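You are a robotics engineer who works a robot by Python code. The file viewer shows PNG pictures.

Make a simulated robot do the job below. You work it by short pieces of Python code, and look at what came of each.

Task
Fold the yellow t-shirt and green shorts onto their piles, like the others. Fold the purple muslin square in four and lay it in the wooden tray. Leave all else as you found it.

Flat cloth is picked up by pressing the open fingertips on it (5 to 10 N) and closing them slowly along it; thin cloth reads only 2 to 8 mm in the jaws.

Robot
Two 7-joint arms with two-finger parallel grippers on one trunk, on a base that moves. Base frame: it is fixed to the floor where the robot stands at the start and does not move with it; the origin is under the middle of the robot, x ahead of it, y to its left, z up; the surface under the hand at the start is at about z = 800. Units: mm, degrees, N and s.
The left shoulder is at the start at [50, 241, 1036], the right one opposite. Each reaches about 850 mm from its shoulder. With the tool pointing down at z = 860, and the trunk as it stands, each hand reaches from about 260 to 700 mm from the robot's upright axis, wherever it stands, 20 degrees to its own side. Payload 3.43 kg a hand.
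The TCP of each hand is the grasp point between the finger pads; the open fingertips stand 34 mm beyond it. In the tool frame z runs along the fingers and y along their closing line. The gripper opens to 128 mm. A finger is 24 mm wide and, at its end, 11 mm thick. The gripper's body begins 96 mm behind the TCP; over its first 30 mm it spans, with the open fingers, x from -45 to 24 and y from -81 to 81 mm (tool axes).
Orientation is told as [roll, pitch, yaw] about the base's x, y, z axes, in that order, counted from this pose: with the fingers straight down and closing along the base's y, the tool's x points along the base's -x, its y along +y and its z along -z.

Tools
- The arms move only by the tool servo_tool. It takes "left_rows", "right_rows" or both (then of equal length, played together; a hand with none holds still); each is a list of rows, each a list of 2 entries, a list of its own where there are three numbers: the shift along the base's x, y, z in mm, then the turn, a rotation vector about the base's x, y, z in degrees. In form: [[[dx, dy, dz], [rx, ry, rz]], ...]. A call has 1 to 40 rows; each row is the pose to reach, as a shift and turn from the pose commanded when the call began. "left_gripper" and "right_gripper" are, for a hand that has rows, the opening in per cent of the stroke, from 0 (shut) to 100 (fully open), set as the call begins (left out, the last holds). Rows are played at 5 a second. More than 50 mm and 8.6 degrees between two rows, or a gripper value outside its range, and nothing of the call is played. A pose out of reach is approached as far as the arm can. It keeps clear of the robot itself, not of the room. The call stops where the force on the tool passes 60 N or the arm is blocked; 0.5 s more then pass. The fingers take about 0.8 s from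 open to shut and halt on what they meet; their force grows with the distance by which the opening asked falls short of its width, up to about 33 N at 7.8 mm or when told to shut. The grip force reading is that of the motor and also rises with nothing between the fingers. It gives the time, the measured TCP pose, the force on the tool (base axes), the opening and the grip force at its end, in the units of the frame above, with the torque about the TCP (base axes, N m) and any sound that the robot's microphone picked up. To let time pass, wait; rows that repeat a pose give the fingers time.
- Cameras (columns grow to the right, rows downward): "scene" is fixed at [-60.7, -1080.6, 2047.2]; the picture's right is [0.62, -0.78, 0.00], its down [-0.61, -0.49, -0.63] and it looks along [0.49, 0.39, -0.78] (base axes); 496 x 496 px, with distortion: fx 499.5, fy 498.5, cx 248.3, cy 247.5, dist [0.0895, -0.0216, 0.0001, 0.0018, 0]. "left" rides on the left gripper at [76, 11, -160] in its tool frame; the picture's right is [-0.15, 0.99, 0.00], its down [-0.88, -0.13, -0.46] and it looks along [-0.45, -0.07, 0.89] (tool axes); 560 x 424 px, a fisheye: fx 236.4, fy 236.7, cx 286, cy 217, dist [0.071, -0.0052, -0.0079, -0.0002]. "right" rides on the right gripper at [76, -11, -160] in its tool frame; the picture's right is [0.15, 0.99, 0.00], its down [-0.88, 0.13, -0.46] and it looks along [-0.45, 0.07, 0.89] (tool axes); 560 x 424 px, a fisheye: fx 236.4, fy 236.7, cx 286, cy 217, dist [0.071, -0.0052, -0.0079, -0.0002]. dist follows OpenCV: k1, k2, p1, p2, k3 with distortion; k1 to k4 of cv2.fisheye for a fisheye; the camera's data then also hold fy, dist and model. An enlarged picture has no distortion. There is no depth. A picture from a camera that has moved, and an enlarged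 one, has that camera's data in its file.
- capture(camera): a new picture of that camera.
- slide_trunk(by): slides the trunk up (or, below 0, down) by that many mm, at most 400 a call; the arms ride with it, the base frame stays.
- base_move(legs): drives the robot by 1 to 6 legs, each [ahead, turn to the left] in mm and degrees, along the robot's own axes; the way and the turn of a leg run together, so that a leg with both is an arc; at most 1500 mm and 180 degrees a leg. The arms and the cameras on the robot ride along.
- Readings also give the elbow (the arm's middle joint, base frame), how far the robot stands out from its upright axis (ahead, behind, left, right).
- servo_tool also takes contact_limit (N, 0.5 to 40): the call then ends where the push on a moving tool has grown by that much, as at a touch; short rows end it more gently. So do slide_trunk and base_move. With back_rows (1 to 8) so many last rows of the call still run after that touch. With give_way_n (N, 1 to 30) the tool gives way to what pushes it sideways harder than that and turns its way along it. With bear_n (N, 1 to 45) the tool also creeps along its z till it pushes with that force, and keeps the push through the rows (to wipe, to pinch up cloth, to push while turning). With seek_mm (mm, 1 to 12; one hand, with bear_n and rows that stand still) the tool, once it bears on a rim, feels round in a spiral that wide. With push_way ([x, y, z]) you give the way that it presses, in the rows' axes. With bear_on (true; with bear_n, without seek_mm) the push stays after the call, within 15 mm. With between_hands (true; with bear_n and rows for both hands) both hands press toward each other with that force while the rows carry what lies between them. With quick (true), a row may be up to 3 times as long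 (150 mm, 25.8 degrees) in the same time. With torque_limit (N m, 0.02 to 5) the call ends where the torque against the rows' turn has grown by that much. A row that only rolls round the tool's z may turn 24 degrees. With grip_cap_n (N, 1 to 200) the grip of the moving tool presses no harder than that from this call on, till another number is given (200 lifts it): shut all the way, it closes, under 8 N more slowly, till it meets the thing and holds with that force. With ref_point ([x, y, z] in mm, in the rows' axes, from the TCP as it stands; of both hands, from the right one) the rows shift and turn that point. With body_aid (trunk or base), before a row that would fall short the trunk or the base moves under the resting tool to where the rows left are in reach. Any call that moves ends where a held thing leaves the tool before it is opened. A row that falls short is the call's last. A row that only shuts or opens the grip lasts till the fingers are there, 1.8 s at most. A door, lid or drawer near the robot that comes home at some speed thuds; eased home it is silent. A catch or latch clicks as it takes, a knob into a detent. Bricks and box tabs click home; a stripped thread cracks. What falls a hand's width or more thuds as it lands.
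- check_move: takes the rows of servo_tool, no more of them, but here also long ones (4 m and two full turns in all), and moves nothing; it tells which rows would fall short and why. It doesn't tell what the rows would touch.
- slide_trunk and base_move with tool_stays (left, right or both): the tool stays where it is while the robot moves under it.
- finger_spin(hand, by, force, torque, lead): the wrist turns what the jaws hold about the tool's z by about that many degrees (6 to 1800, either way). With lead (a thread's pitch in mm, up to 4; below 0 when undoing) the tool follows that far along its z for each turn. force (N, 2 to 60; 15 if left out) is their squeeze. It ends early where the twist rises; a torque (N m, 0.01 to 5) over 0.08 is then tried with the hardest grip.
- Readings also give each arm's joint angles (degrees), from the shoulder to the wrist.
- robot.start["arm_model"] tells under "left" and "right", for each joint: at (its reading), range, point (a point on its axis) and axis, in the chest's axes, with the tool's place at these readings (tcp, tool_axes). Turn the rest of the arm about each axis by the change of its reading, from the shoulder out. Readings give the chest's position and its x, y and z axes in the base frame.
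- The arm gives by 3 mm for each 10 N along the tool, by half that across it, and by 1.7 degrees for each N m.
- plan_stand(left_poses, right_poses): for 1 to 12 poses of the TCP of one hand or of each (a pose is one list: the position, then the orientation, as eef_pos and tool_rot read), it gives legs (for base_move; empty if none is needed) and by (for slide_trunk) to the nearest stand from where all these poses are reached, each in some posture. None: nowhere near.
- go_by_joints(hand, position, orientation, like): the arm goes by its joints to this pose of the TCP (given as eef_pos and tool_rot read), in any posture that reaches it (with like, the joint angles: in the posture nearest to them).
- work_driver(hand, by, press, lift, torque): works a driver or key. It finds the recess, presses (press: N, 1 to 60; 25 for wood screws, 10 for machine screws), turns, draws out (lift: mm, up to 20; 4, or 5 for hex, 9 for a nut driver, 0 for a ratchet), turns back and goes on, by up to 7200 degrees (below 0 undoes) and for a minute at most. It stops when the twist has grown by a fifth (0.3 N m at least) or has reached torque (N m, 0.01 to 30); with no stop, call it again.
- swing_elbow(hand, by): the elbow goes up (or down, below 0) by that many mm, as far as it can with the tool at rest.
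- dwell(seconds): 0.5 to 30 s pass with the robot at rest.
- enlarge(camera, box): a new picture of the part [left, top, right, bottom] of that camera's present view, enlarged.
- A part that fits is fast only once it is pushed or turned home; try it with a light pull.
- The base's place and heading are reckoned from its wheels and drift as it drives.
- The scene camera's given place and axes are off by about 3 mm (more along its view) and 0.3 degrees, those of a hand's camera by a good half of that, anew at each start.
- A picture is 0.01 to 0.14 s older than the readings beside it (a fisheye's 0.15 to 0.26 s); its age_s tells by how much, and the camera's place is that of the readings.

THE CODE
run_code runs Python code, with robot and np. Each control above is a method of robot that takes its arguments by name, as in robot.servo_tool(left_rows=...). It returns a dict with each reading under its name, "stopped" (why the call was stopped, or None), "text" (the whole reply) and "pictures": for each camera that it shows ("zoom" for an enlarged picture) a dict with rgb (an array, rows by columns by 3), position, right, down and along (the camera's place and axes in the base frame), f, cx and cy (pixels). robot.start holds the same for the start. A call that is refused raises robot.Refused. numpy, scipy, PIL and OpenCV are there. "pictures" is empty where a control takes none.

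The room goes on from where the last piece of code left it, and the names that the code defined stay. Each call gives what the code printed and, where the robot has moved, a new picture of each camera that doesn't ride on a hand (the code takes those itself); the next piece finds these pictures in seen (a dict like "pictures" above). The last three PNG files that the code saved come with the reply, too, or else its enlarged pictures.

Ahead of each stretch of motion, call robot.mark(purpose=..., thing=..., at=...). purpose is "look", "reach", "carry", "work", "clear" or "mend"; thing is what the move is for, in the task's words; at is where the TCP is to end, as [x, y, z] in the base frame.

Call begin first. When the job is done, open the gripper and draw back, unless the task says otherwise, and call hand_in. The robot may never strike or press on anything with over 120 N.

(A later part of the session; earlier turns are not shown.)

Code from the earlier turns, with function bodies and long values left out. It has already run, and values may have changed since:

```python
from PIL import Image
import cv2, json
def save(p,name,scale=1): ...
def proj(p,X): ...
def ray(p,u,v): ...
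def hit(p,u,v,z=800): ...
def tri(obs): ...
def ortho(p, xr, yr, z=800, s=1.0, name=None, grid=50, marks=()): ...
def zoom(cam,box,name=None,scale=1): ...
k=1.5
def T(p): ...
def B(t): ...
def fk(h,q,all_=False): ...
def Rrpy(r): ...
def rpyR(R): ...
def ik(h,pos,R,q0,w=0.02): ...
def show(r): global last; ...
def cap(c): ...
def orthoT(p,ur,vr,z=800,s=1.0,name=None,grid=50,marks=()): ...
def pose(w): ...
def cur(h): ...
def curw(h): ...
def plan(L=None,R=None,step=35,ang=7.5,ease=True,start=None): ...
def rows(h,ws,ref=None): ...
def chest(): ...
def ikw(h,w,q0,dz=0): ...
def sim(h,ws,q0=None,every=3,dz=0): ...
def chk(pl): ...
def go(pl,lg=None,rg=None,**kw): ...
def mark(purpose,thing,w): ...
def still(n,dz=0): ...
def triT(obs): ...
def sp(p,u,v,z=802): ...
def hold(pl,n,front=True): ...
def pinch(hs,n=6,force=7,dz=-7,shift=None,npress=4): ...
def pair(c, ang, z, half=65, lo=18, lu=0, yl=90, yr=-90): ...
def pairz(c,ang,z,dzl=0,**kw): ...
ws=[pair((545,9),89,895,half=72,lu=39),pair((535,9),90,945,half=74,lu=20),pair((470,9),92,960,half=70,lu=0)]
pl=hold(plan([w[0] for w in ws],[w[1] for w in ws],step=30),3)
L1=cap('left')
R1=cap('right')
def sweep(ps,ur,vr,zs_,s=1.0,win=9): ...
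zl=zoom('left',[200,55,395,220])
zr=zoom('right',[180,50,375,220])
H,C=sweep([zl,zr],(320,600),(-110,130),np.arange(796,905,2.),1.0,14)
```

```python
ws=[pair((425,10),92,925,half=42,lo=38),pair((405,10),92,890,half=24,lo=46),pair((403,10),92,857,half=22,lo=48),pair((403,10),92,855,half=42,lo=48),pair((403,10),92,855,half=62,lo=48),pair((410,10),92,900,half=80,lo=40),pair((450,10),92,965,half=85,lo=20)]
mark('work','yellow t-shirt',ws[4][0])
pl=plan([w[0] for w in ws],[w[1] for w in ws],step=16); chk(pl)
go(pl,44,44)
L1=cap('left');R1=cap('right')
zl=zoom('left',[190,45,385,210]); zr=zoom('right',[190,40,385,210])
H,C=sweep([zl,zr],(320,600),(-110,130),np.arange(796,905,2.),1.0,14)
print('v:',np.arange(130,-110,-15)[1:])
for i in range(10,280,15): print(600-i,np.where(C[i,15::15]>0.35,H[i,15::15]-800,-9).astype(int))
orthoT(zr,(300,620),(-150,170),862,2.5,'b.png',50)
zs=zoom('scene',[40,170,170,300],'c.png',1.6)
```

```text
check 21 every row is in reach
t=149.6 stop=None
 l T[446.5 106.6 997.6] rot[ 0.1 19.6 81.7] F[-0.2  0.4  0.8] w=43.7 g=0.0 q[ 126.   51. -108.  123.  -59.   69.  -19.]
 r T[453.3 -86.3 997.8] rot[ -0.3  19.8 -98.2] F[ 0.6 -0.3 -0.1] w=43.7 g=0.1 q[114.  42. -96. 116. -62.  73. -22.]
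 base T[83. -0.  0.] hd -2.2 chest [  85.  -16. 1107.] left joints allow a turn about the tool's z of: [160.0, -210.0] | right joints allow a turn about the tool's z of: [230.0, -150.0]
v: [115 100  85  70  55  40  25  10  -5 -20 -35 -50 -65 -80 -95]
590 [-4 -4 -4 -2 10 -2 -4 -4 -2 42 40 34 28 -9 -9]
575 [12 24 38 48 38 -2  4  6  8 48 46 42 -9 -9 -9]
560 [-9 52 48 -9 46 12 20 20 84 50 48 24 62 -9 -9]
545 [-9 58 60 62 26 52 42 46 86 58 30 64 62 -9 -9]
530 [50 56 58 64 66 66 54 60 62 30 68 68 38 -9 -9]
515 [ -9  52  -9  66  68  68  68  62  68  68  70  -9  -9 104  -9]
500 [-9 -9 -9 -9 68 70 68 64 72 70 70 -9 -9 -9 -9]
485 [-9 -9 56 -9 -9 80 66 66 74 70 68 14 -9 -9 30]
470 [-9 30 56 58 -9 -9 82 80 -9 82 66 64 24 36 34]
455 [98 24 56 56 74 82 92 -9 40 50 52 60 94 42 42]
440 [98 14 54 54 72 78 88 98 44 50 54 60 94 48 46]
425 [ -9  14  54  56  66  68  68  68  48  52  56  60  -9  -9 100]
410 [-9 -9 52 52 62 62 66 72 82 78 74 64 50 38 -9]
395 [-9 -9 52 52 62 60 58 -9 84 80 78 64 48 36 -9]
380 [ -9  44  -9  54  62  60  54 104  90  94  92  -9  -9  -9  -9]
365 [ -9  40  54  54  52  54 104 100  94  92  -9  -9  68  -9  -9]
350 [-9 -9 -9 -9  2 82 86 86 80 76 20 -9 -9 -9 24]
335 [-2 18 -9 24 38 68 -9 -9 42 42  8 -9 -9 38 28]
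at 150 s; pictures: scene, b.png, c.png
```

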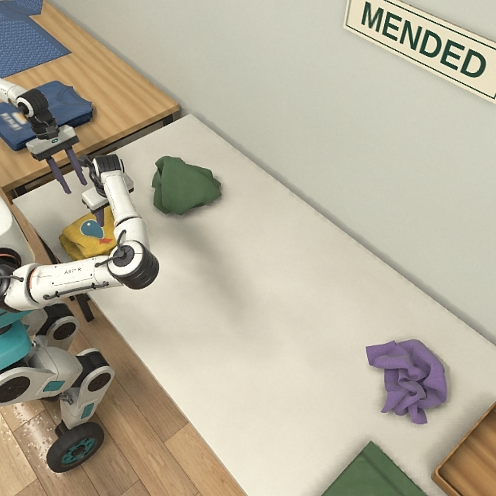

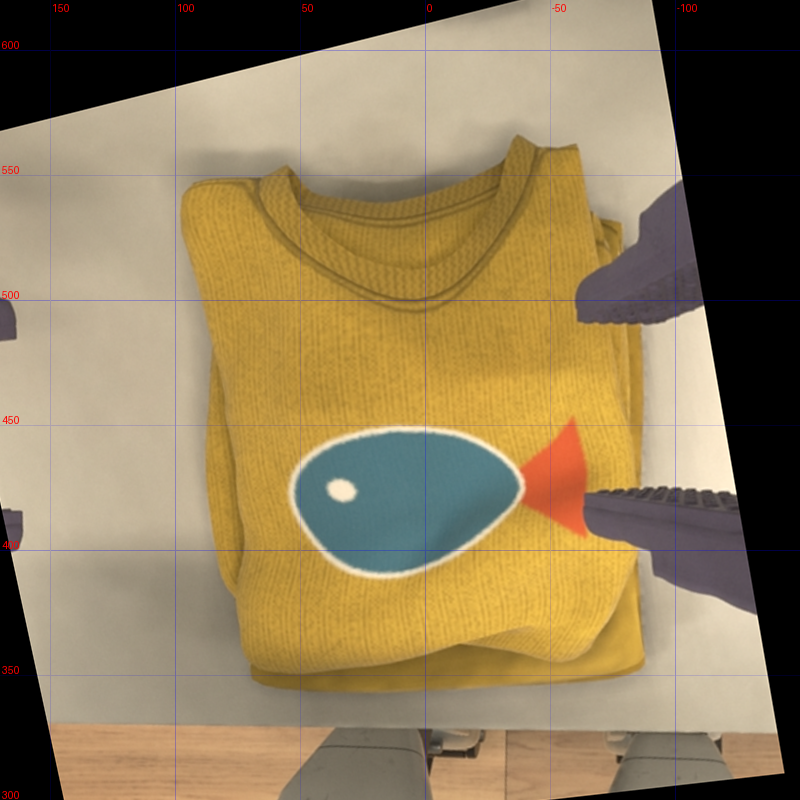

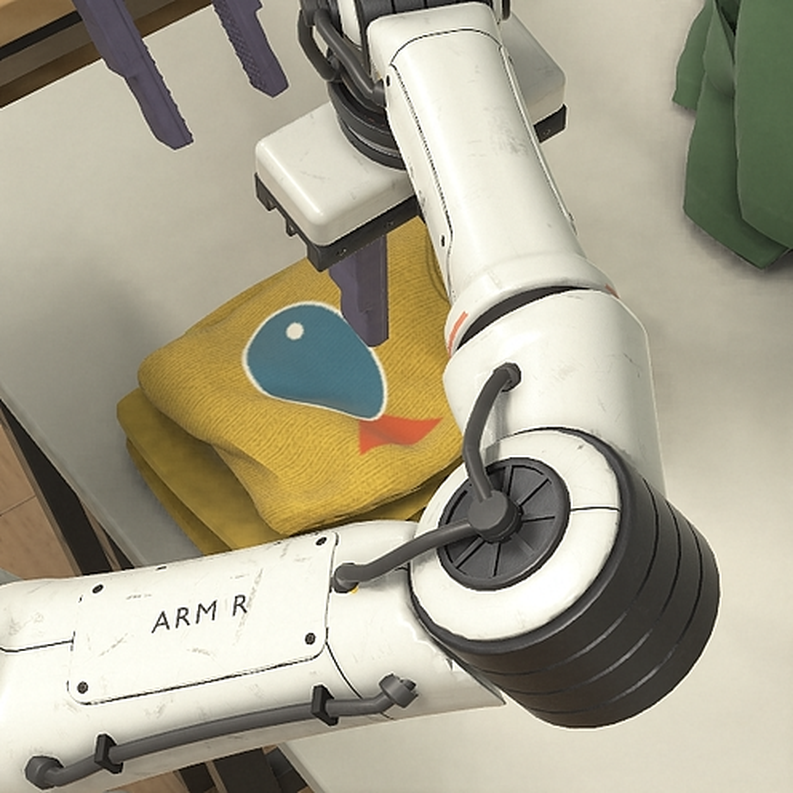

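```python
Rw=[[415,-25,925,-88,0,-25],[392,8,895,-88,0,-30],[388,8,852,-88,0,-30],[383,-20,851,-88,0,-30],[378,-55,851,-88,0,-30],[385,-72,895,-88,0,-28],[450,-80,965,-88,0,-18]]
mark('work','yellow t-shirt',Rw[4])
pl=plan(R=Rw,step=16); chk(pl)
go(pl,rg=22)
L1=cap('left');R1=cap('right')
zl=zoom('left',[190,45,385,210],'a.png',1.4); zr=zoom('right',[190,40,385,210])
H,C=sweep([zl,zr],(320,600),(-110,130),np.arange(830,905,2.),1.0,22)
print('v:',np.arange(130,-110,-15)[1:])
for i in range(40,280,15): print(600-i,np.where(C[i,15::15]>0.3,H[i,15::15]-800,-9).astype(int))
orthoT(zr,(300,620),(-150,170),858,2.5,'b.png',50)
zs=zoom('scene',[40,170,170,300],'c.png',1.6)
```

```text
check 25 every row is in reach
t=155.0 stop=None
 l T[447.  106.1 997.5] rot[ 0.1 19.6 81.7] F[0.5 1.1 0.5] w=43.7 g=0.1 q[ 126.   51. -108.  123.  -59.   69.  -19.]
 r T[450.6 -90.2 996.8] rot[  0.9  17.9 -98.2] F[-0.2  0.7  0.1] w=21.4 g=0.0 q[117.  42. -99. 117. -62.  72. -21.]
 base T[83. -0.  0.] hd -2.2 chest [  85.  -16. 1106.] right joints allow a turn about the tool's z of: [230.0, -160.0]
v: [115 100  85  70  55  40  25  10  -5 -20 -35 -50 -65 -80 -95]
560 [-9 -9 30 30 42 44 44 30 30 30 -9 48 48 -9 60]
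545 [-9 -9 -9 44 58 60 92 90 30 -9 -9 54 56 64 62]
530 [-9 -9 -9 -9 62 62 60 60 60 60 60 60 32 30 -9]
515 [-9 -9 -9 -9 58 62 62 62 62 62 64 66 70 70 -9]
500 [-9 30 -9 -9 48 50 62 62 62 62 68 70 70 -9 -9]
485 [-9 30 30 -9 48 48 -9 64 62 62 72 72 -9 -9 -9]
470 [-9 -9 -9 -9 -9 -9 58 62 64 64 74 -9 -9 52 32]
455 [-9 -9 -9 -9 -9 58 58 58 84 88 90 92 -9 -9 -9]
440 [-9 -9 -9 -9 80 56 56 56 82 86 90 92 -9 -9 -9]
425 [-9 -9 -9 -9 82 80 56 56 80 82 86 90 -9 -9 -9]
410 [-9 -9 -9 -9 -9 82 56 56 -9 -9 -9 -9 78 76 74]
395 [-9 -9 -9 -9 40 84 56 56 -9 -9 -9 -9 78 78 76]
380 [-9 -9 -9 -9 44 44 56 56 58 56 50 -9 78 78 78]
365 [-9 -9 -9 -9 44 44 -9 56 56 52 46 -9 78 78 76]
350 [-9 -9 -9 -9 -9 -9 -9 58 58 -9 -9 -9 80 78 -9]
335 [-9 -9 -9 -9 -9 -9 -9 -9 -9 -9 -9 -9 -9 -9 -9]
at 155 s; pictures: scene, a.png, b.png, c.png
```

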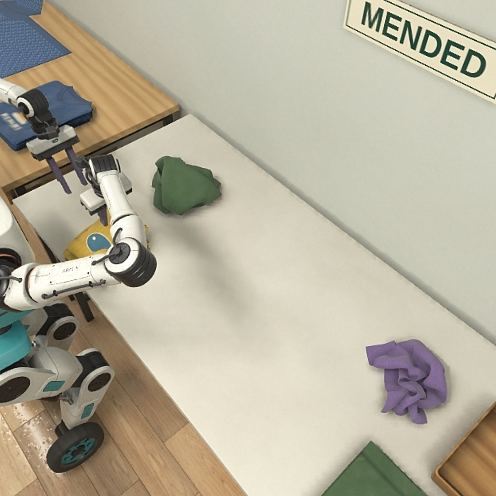

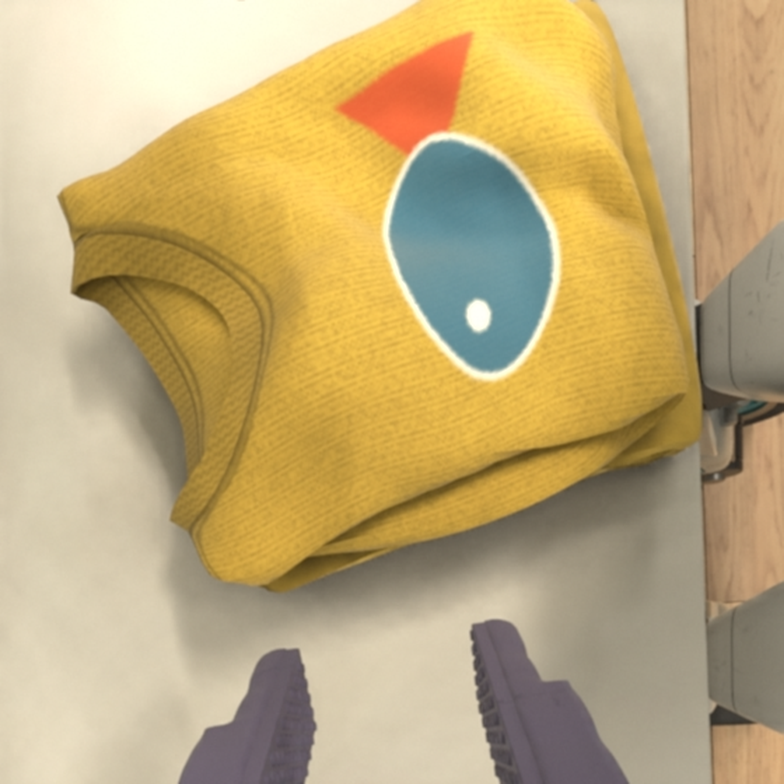

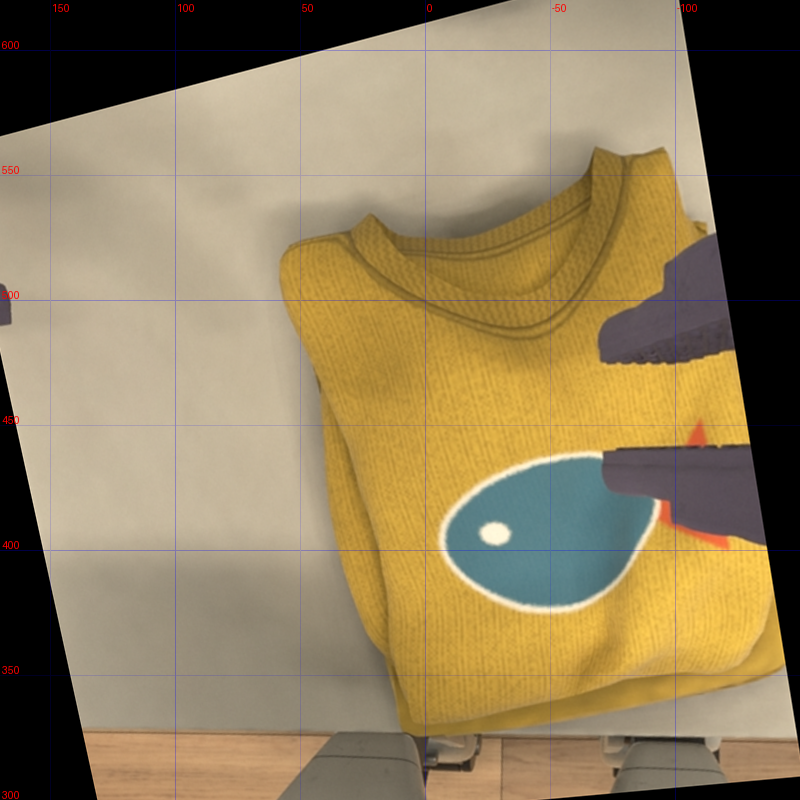

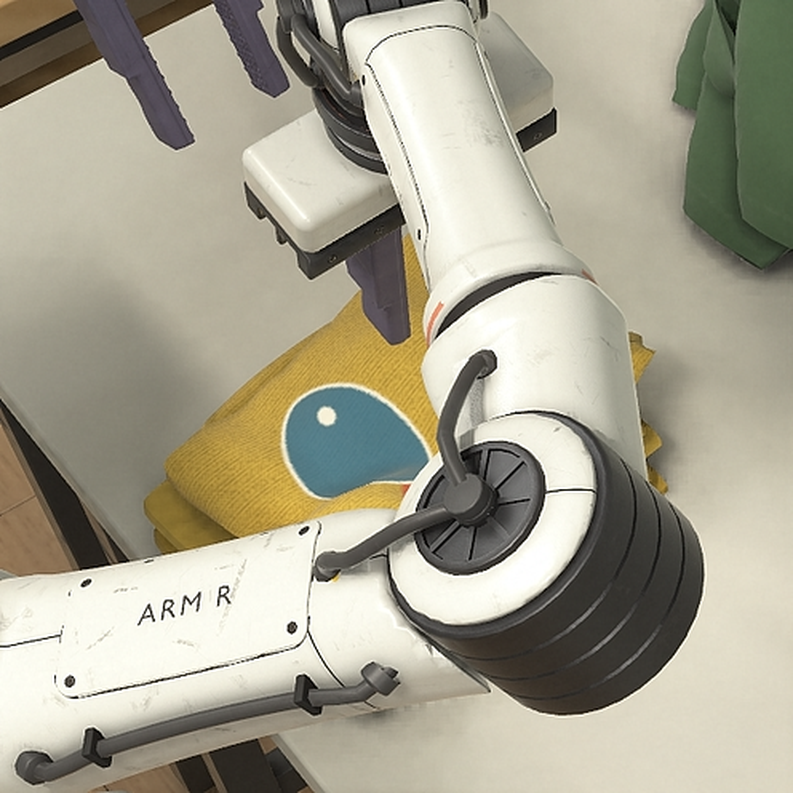

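```python
zl=zoom('left',[190,15,395,210]); zr=zoom('right',[190,60,385,250])
orthoT(zl,(280,620),(-200,150),833,2.5,'a.png',50,[(337,83),(338,-87)])
orthoT(zr,(280,620),(-200,150),833,2.5,'b.png',50,[(337,83),(338,-87)])
```

```text
at 155 s; pictures: a.png, b.png
```

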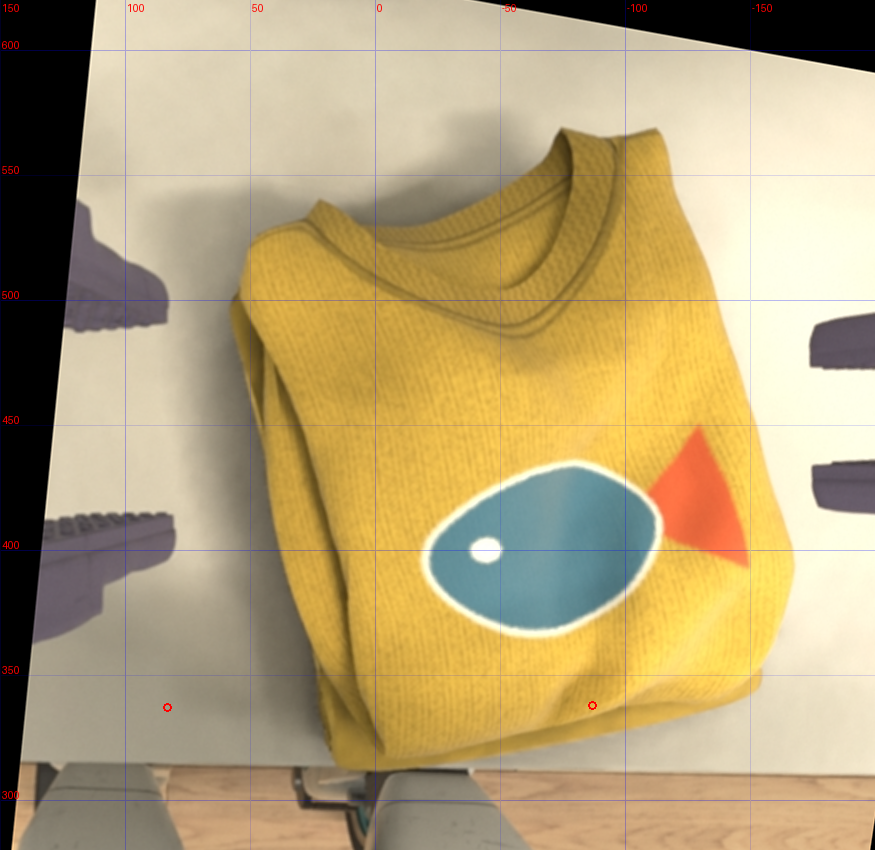

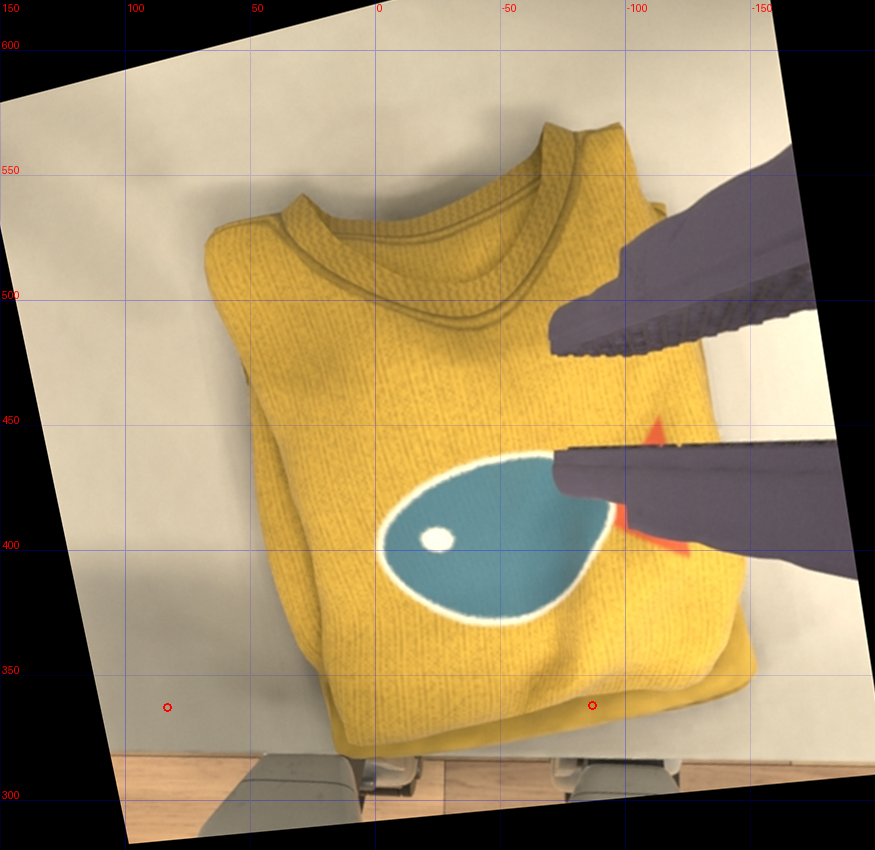

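```python
def xf(p,f=1.0):
    a=np.radians(-10.2*f); Rm=np.array([[np.cos(a),-np.sin(a)],[np.sin(a),np.cos(a)]])
    return Rm@(np.array(p)-[332.5,-69])+[332.5+7*f,-69+67*f]
c0=(432,-55)
ws=[pair(c0,101,905,half=50,lo=27),pair(c0,101,860,half=46,lo=28)]
mark('mend','pile of yellow t-shirts',pair(xf(c0),91,850,half=46,lo=28)[0])
pl=plan([w[0] for w in ws],[w[1] for w in ws],step=24); chk(pl)
go(pl,64,64)
r=show(robot.servo_tool(left_rows=still(4,-5),right_rows=still(4,-5),bear_n=5))
wl,wr=curw('left'),curw('right'); print(wl,wr)
```

```text
check 9 every row is in reach
t=157.3 stop=None
 l T[419.7   5.8 890.6] rot[ 0.  27.9 90.3] F[0.1 1.4 2.5] w=63.6 g=0.0 q[ 119.   34. -120.  132.  -90.   38.   19.]
 r T[ 443.6 -116.2  889.9] rot[  0.   28.  -89.4] F[0.4 0.4 2.4] w=64.0 g=0.7 q[ 101.   53. -104.  120.  -68.   60.  -42.]
 base T[83. -0.  0.] hd -2.2 chest [  84.  -16. 1105.] left joints allow a turn about the tool's z of: [190.0, -150.0] | right joints allow a turn about the tool's z of: [240.0, -130.0]
t=158.4 stop=None
 l T[419.7   6.5 887.9] rot[-0.2 28.3 90.1] F[0.5 1.4 5.6] w=63.6 g=0.3 q[ 118.   34. -121.  133.  -92.   37.   19.]
 r T[ 443.6 -116.5  886.7] rot[  0.   28.2 -89.3] F[0.  0.6 3.9] w=64.0 g=0.2 q[ 100.   53. -104.  120.  -69.   60.  -43.]
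 base T[83. -0.  0.] hd -2.2 chest [  84.  -16. 1105.] left joints allow a turn about the tool's z of: [190.0, -150.0] | right joints allow a turn about the tool's z of: [240.0, -130.0]
[422.71912875  -9.28518299 857.96395236 100.45042216  -5.31361686  27.79734104] [ 440.50669543 -100.69357326  856.73568263  -79.            5.38081367  -27.68188657]
at 158 s; pictures: scene
```

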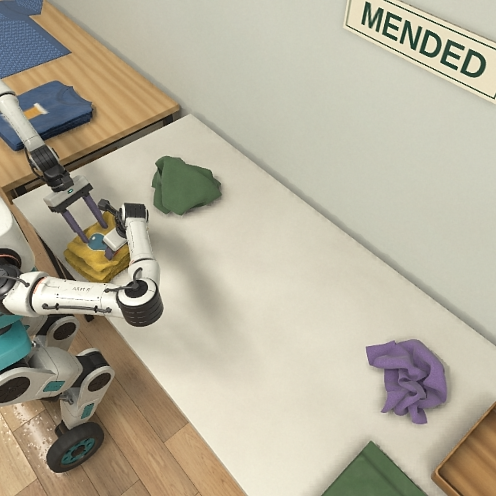

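```python
def mv(f,dz=-1.5):
    a,b=pair(xf(c0,f),101-10.2*f,0,half=46,lo=28); a[2]=wl[2]+dz; b[2]=wr[2]+dz; return a,b
ws=[mv(.5),mv(1.02)]
pl=plan([w[0] for w in ws],[w[1] for w in ws],step=10)
go(pl)
L1=cap('left');R1=cap('right')
orthoT(L1,(280,620),(-200,150),833,2.5,'a.png',50,[(337,83),(338,-87)])
orthoT(R1,(280,620),(-200,150),833,2.5,'b.png',50,[(337,83),(338,-87)])
zs=zoom('scene',[40,170,170,300],'c.png',1.6)
```

```text
t=160.3 stop=None
 l T[439.   56.6 886.8] rot[ 0.2 28.2 80.6] F[-1.1 -0.7  4.1] w=63.6 g=0.0 q[ 116.   46. -121.  128.  -75.   42.  -15.]
 r T[441.3 -67.9 886.1] rot[  0.2  28.  -99.6] F[-0.6 -2.6  7. ] w=64.0 g=0.1 q[ 101.   46. -105.  124.  -78.   53.  -19.]
 base T[83. -0.  0.] hd -2.2 chest [  84.  -16. 1105.] left joints allow a turn about the tool's z of: [160.0, -210.0] | right joints allow a turn about the tool's z of: [220.0, -150.0]
at 161 s; pictures: scene, a.png, b.png, c.png
```

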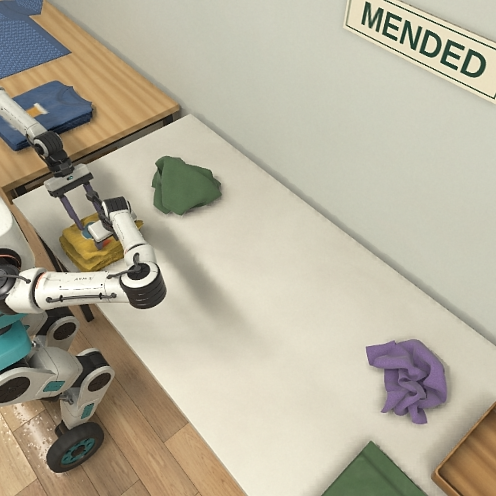

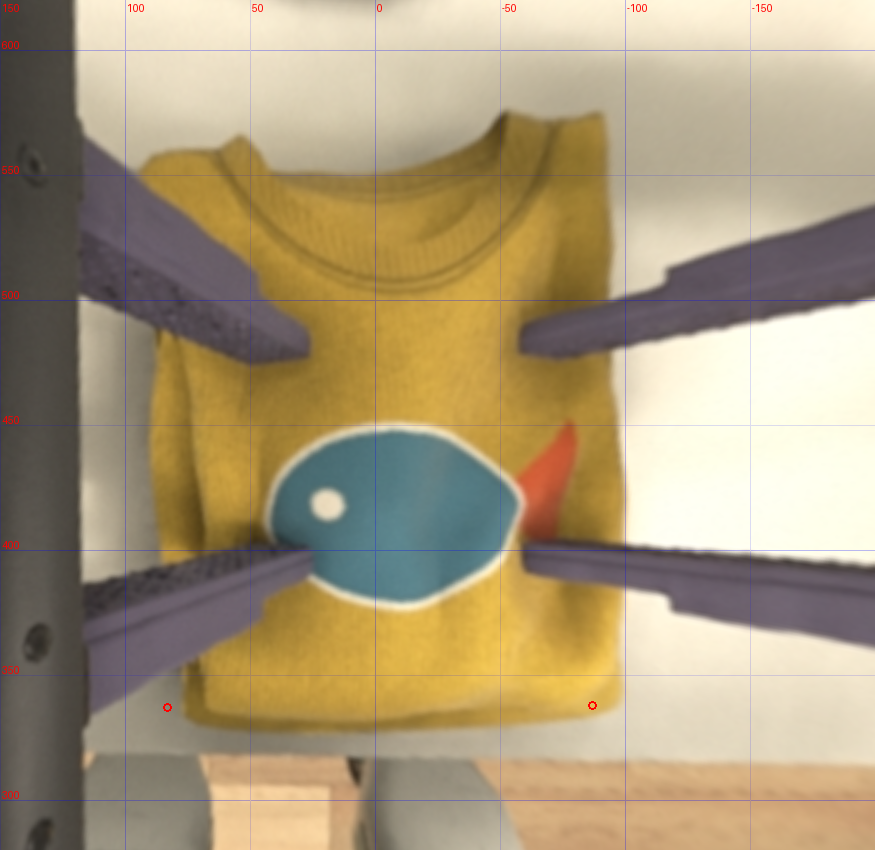

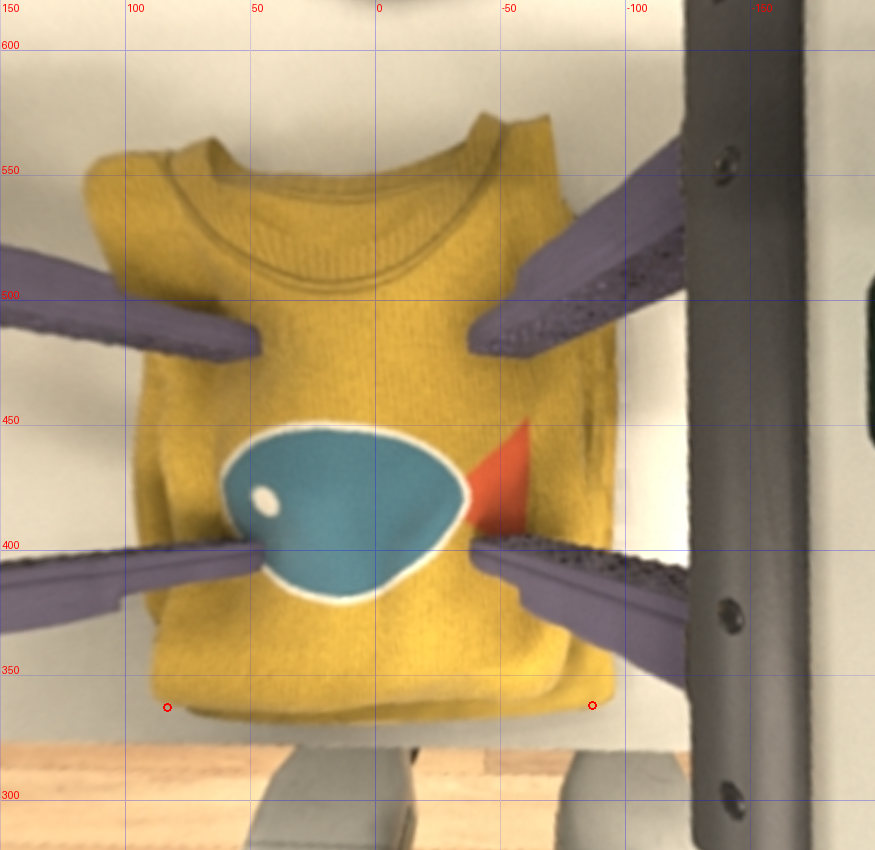

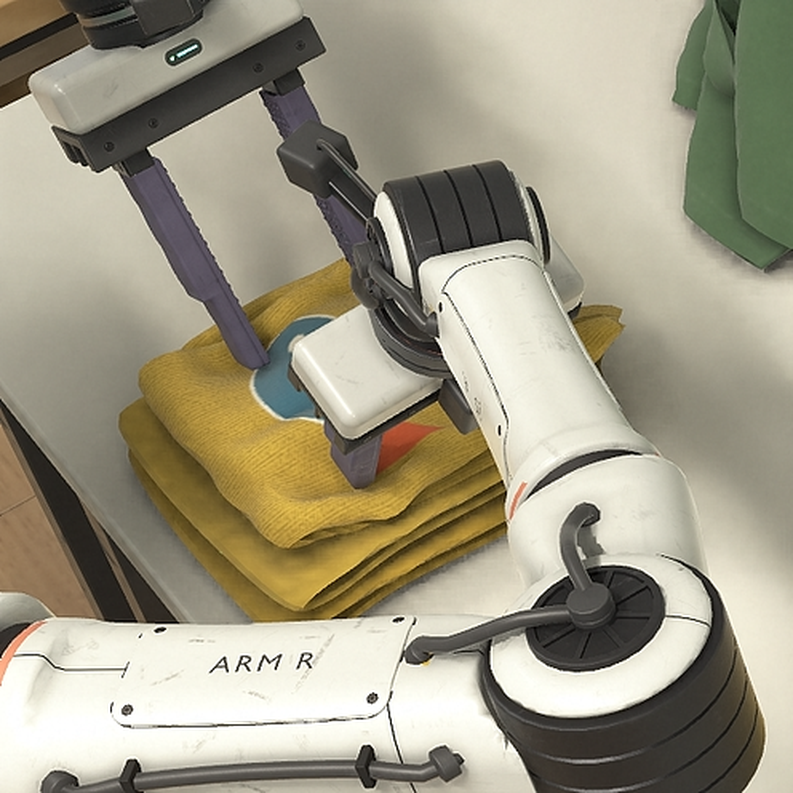

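```python
ws=[pair((442,-4),91,890,half=52,lo=27),pair((520,25),90,965,half=80,lo=22),pair((620,55),90,1000,half=95,lo=20,lu=-15)]
mark('reach','green shorts',ws[-1][0])
pl=plan([w[0] for w in ws],[w[1] for w in ws],step=35); chk(pl)
go(pl)
L1=cap('left');R1=cap('right')
def zoomT(cam,p,ur,vr,z=820,name=None,scale=1.5):
    uv=proj(p,np.array([B([u,v,z]) for u in ur for v in vr]+[B([np.mean(ur),np.mean(vr),z])])); Hh,Ww=p['rgb'].shape[:2]
    box=[int(max(0,uv[:,0].min())),int(max(0,uv[:,1].min())),int(min(Ww,uv[:,0].max())),int(min(Hh,uv[:,1].max()))]
    return zoom(cam,box,name,scale)
zl=zoomT('left',L1,(650,930),(-100,230)); zr=zoomT('right',R1,(650,930),(-100,230))
orthoT(zl,(620,960),(-120,250),825,2.5,'a.png',50)
orthoT(zr,(620,960),(-120,250),825,2.5,'b.png',50)
zs=zoom('scene',[40,130,240,300],'c.png',1.6)
```

```text
check 9 every row is in reach
t=163.8 stop=None
 l T[ 611.9  163.  1028.9] rot[-15.4  19.6  77.3] F[0.  0.4 0.2] w=63.6 g=0.1 q[ 125.   48. -113.   98.  -64.   67.  -43.]
 r T[ 611.2  -50.5 1028.5] rot[ 15.3  19.7 -97.7] F[0.2 0.3 1.2] w=64.0 g=0.2 q[114.  27. -99.  90. -71.  68. -30.]
 base T[83. -0.  0.] hd -2.2 chest [  85.  -16. 1105.] left joints allow a turn about the tool's z of: [130.0, -230.0] | right joints allow a turn about the tool's z of: [230.0, -140.0]
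at 164 s; pictures: scene, a.png, b.png, c.png
```

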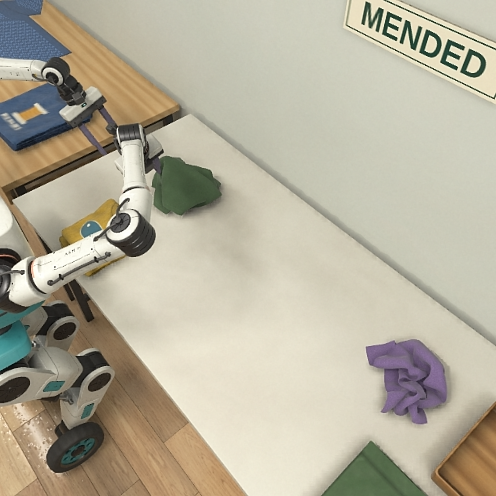

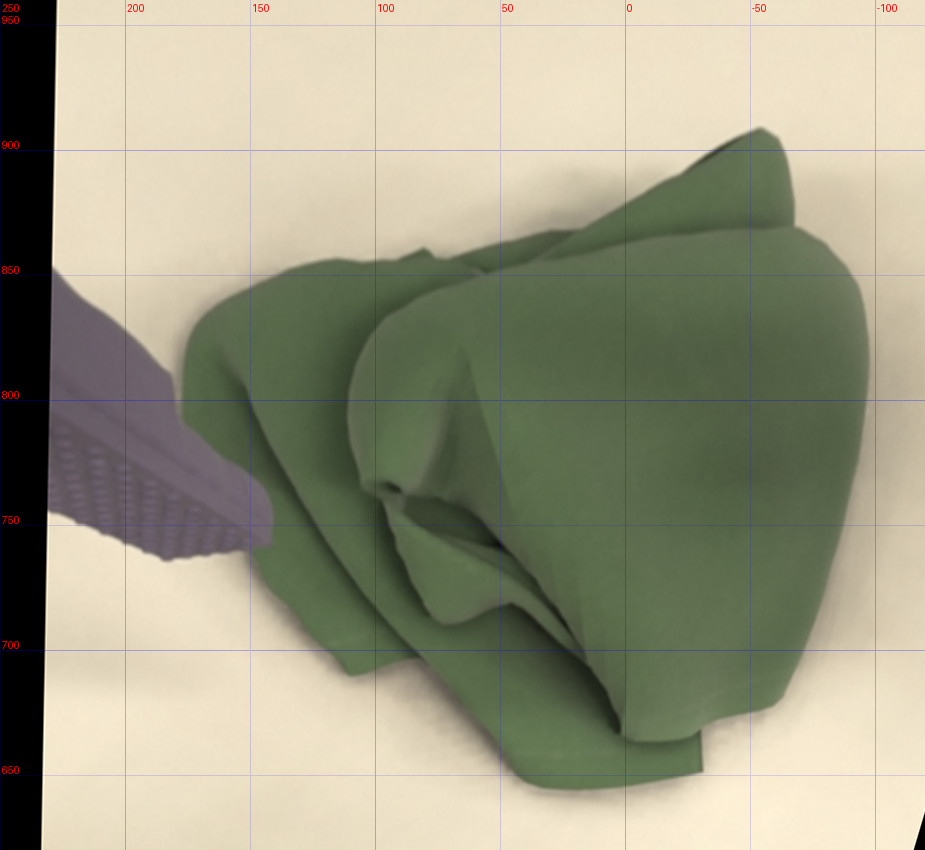

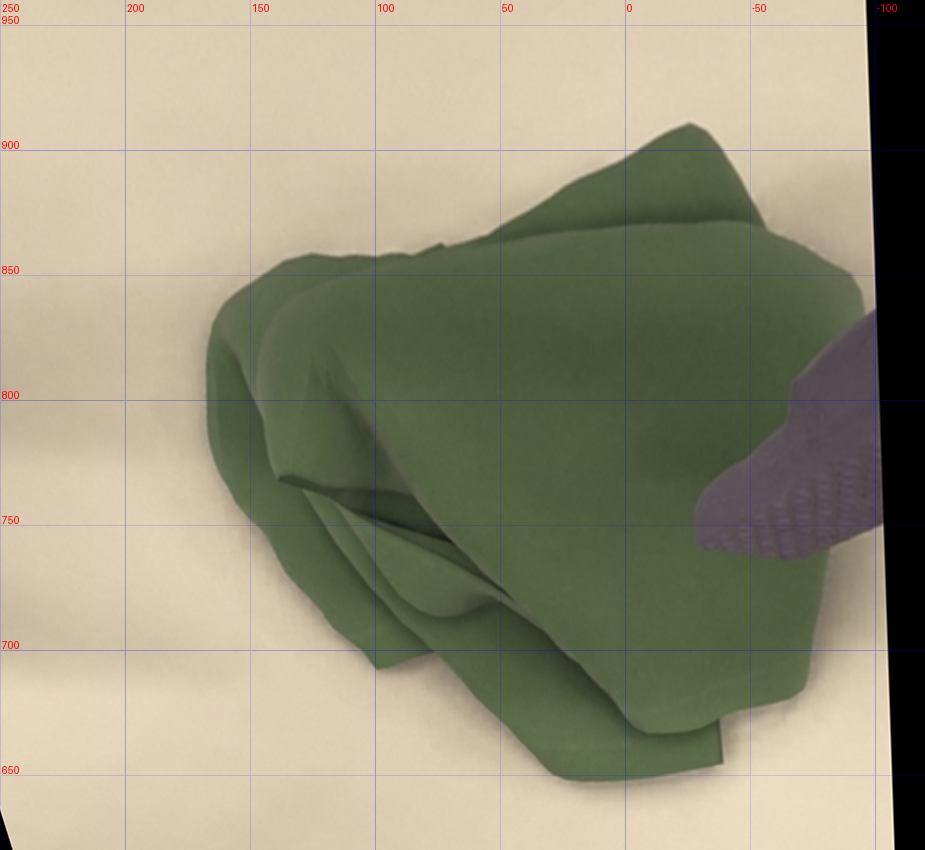

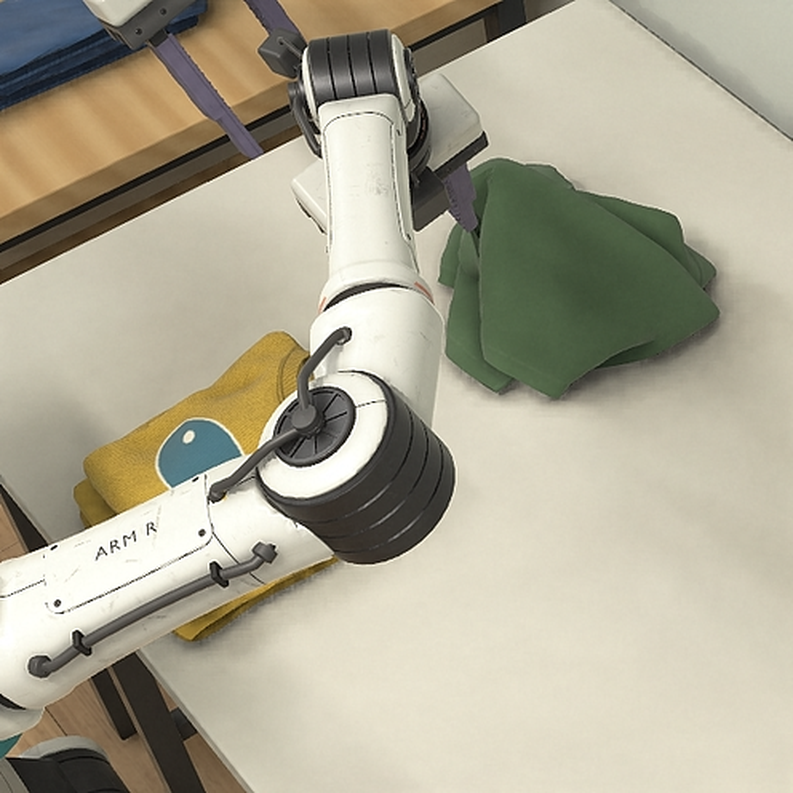

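```python
def enh(p,name,scale=1.6,sig=14,gain=7):
    g=p['rgb'].astype(np.float32); l=np.log(g.mean(2)+5); l=cv2.GaussianBlur(l,(0,0),1.2)
    m=((g[...,1]>g[...,0]*1.08)|(g[...,2]>g[...,1]*1.08)).astype(np.float32)
    bl=cv2.GaussianBlur(l*m,(0,0),sig)/(cv2.GaussianBlur(m,(0,0),sig)+1e-3)
    o=np.clip(0.5+gain*(l-bl),0,1)*0.7+0.3*np.clip(g.mean(2)/140,0,1); o=np.where(m>0,o,1)
    Image.fromarray((o*255).astype(np.uint8)).resize((int(o.shape[1]*scale),int(o.shape[0]*scale)),Image.LANCZOS).save(name)
zl=zoom('left',[110,95,250,255]); zr=zoom('right',[330,85,470,250]); z3=zoom('scene',[145,145,230,225])
enh(zl,'a.png');enh(zr,'b.png');enh(z3,'c.png')
```

```text
at 164 s; pictures: a.png, b.png, c.png
```

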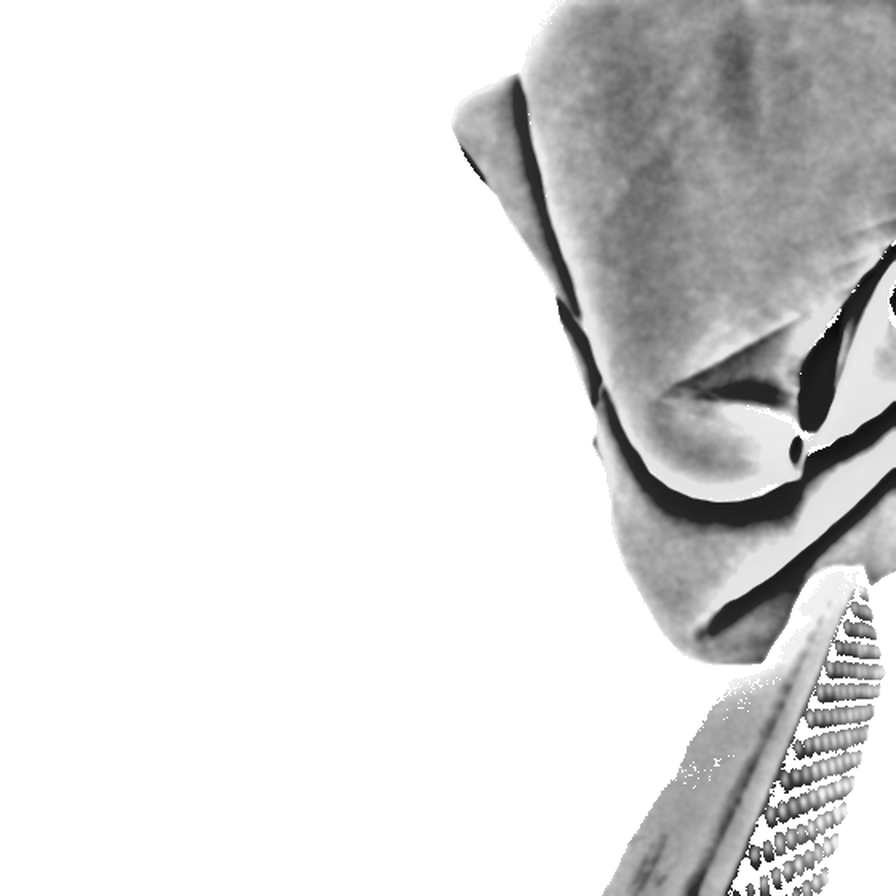

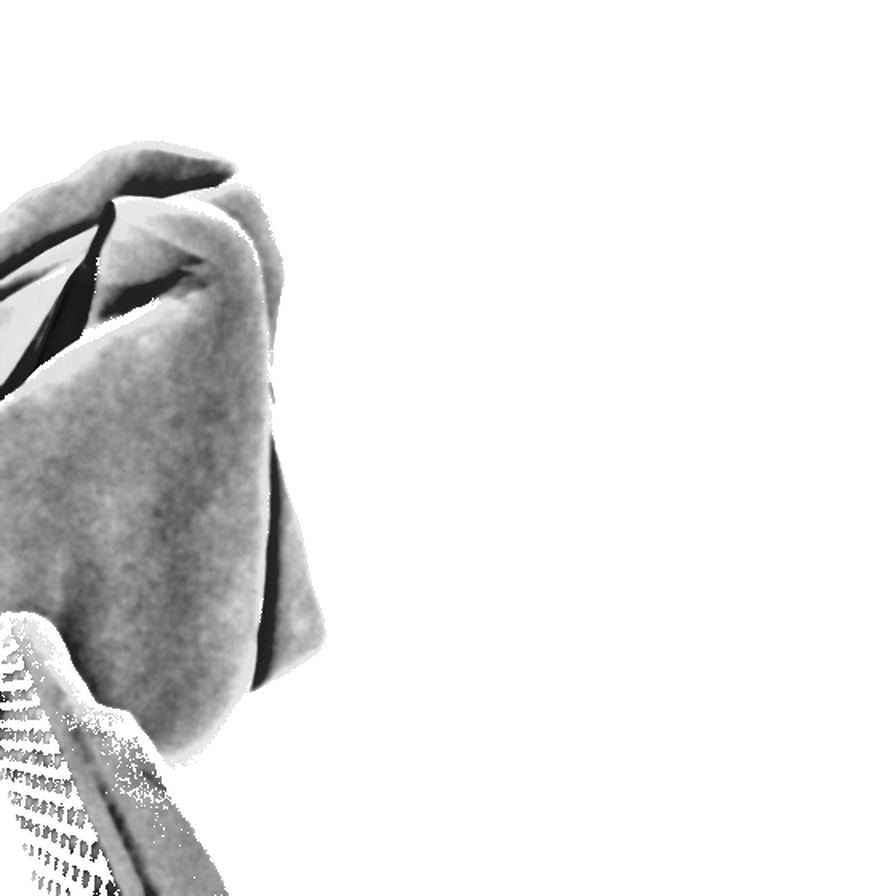

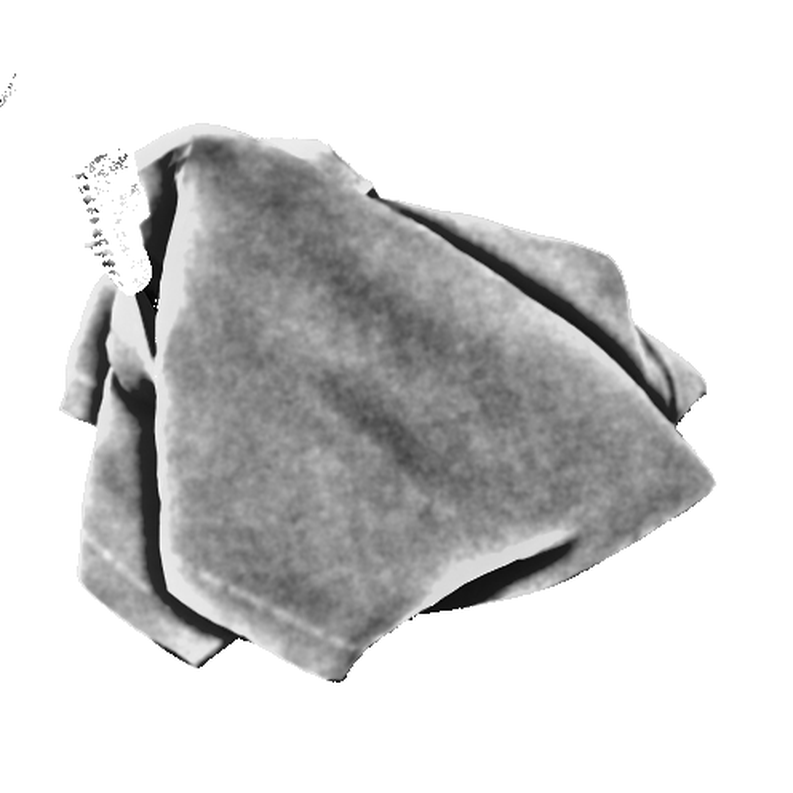

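```python
zl=zoomT('left',L1,(630,800),(-90,150),830,'a.png',1.6); zr=zoomT('right',R1,(630,800),(-90,150),830,'b.png',1.6)
z3b=zoom('scene',[195,160,230,200],'c.png',1.5)
```

```text
at 164 s; pictures: a.png, b.png, c.png
```

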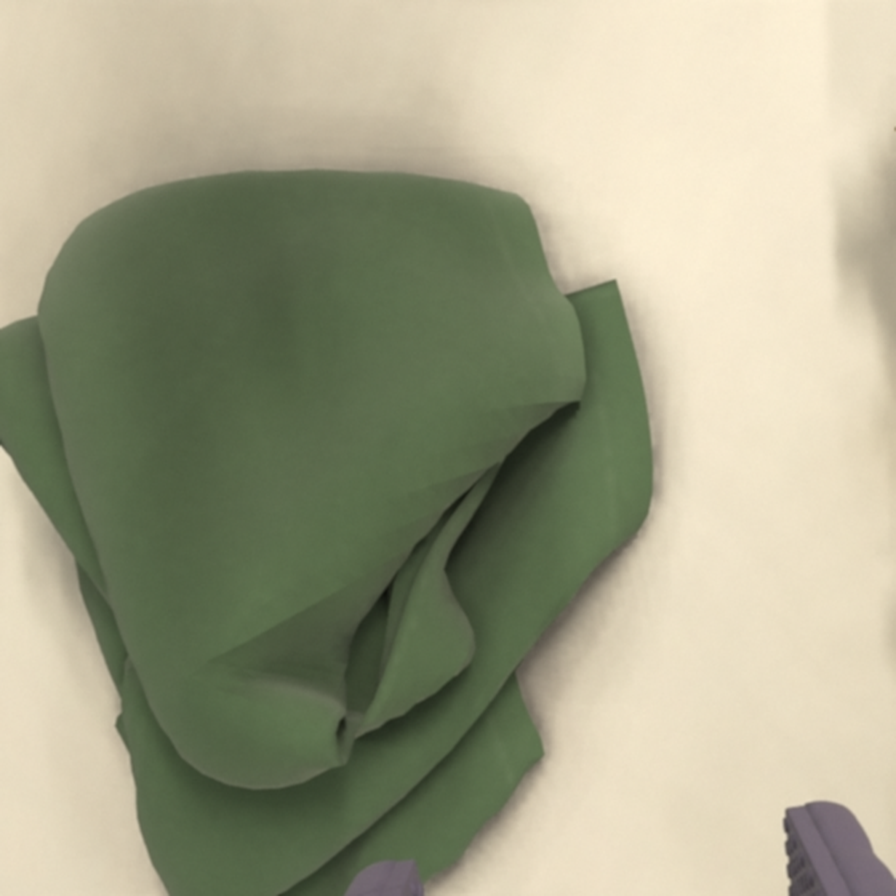

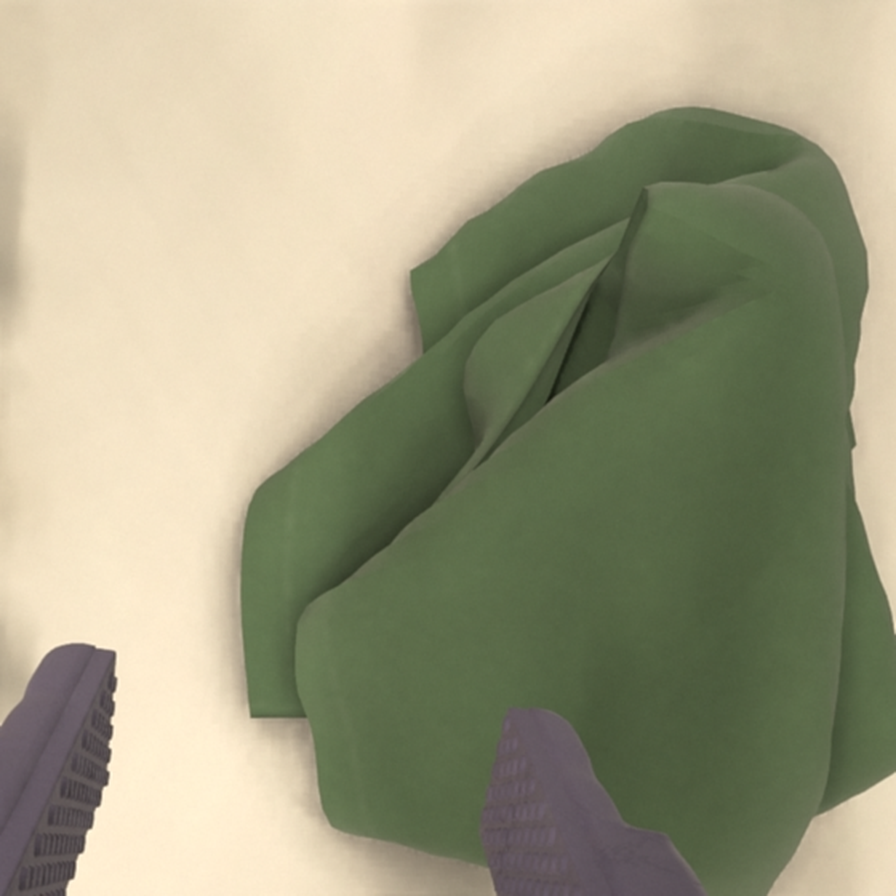

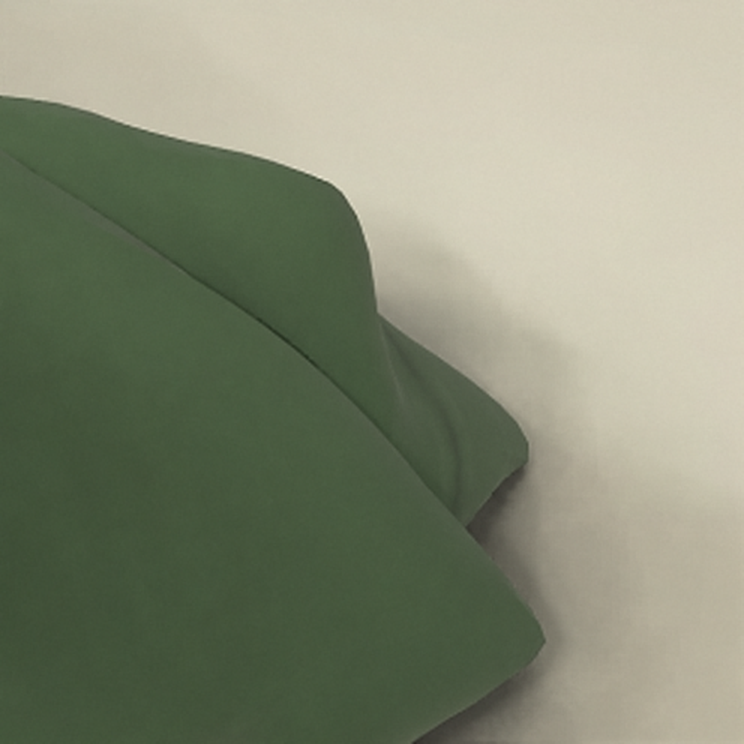

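```python
def shifted(p,off):
    q=dict(p); q['position']=p['position']+B(off); return q
a=triT([(zl,616/1.6,281/1.6),(zr,251/1.6,717/1.6)]); print('hem corner',a)
b=triT([(zl,543/1.6,755/1.6),(zr,411/1.6,271/1.6)]); print('hem corner2',b)
print(T(hit(z3,197/1.6,665/1.6,a[0][2])),T(hit(z3,60/1.6,408/1.6,b[0][2])))
OFF=np.r_[(a[0]-T(hit(z3,197/1.6,665/1.6,a[0][2])))[:2],0]; print(OFF)
def uvof(p,t): return proj(p,B(t))
ul=uvof(L1,[908,-55,825]); ur=uvof(R1,[910,-27,825])
print('bump',triT([(L1,*ul),(R1,*ur)]),triT([(L1,*ul),(R1,*ur),(shifted(z3b,OFF),335/k,190/k)]))
for uv in [(527,450),(380,315),(470,525),(455,480),(545,640)]: print(uv,[sp(z3b,*uv,z=z).tolist() for z in (805,825)])
print('crotch',triT([(zl,343/1.6,745/1.6),(zr,645/1.6,190/1.6)]))
print('top',triT([(zl,210/1.6,662/1.6),(zr,765/1.6,280/1.6)]))
print('tophem',triT([(zl,580/1.6,402/1.6),(zr,305/1.6,603/1.6)]),triT([(zl,520/1.6,195/1.6),(zr,328/1.6,825/1.6)]))
```

```text
hem corner (array([658., -40., 806.]), array([2.1, 2.1]))
hem corner2 (array([701., 108., 799.]), array([1.6, 1.6]))
[674.55275298 -31.69986881 806.        ] [714.91195018 116.87737088 799.        ]
[-16.55275298  -8.30013119   0.        ]
bump (array([861., -28., 876.]), array([0.6, 0.6])) (array([862., -29., 873.]), array([0.4, 1.5, 1.4]))
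(527, 450) [[887.0, -49.0, 805.0], [874.0, -66.0, 825.0]]
(380, 315) [[889.0, -2.0, 805.0], [876.0, -19.0, 825.0]]
(470, 525) [[866.0, -58.0, 805.0], [854.0, -75.0, 825.0]]
(455, 480) [[871.0, -47.0, 805.0], [859.0, -63.0, 825.0]]
(545, 640) [[857.0, -91.0, 805.0], [845.0, -107.0, 825.0]]
crotch (array([729., 107., 892.]), array([1.6, 1.6]))
top (array([754.,  83., 914.]), array([0.8, 0.8]))
tophem (array([671.,  -2., 813.]), array([1.5, 1.5])) (array([688., -73., 806.]), array([1.8, 1.8]))
at 164 s; pictures: none, as the robot has not moved
```

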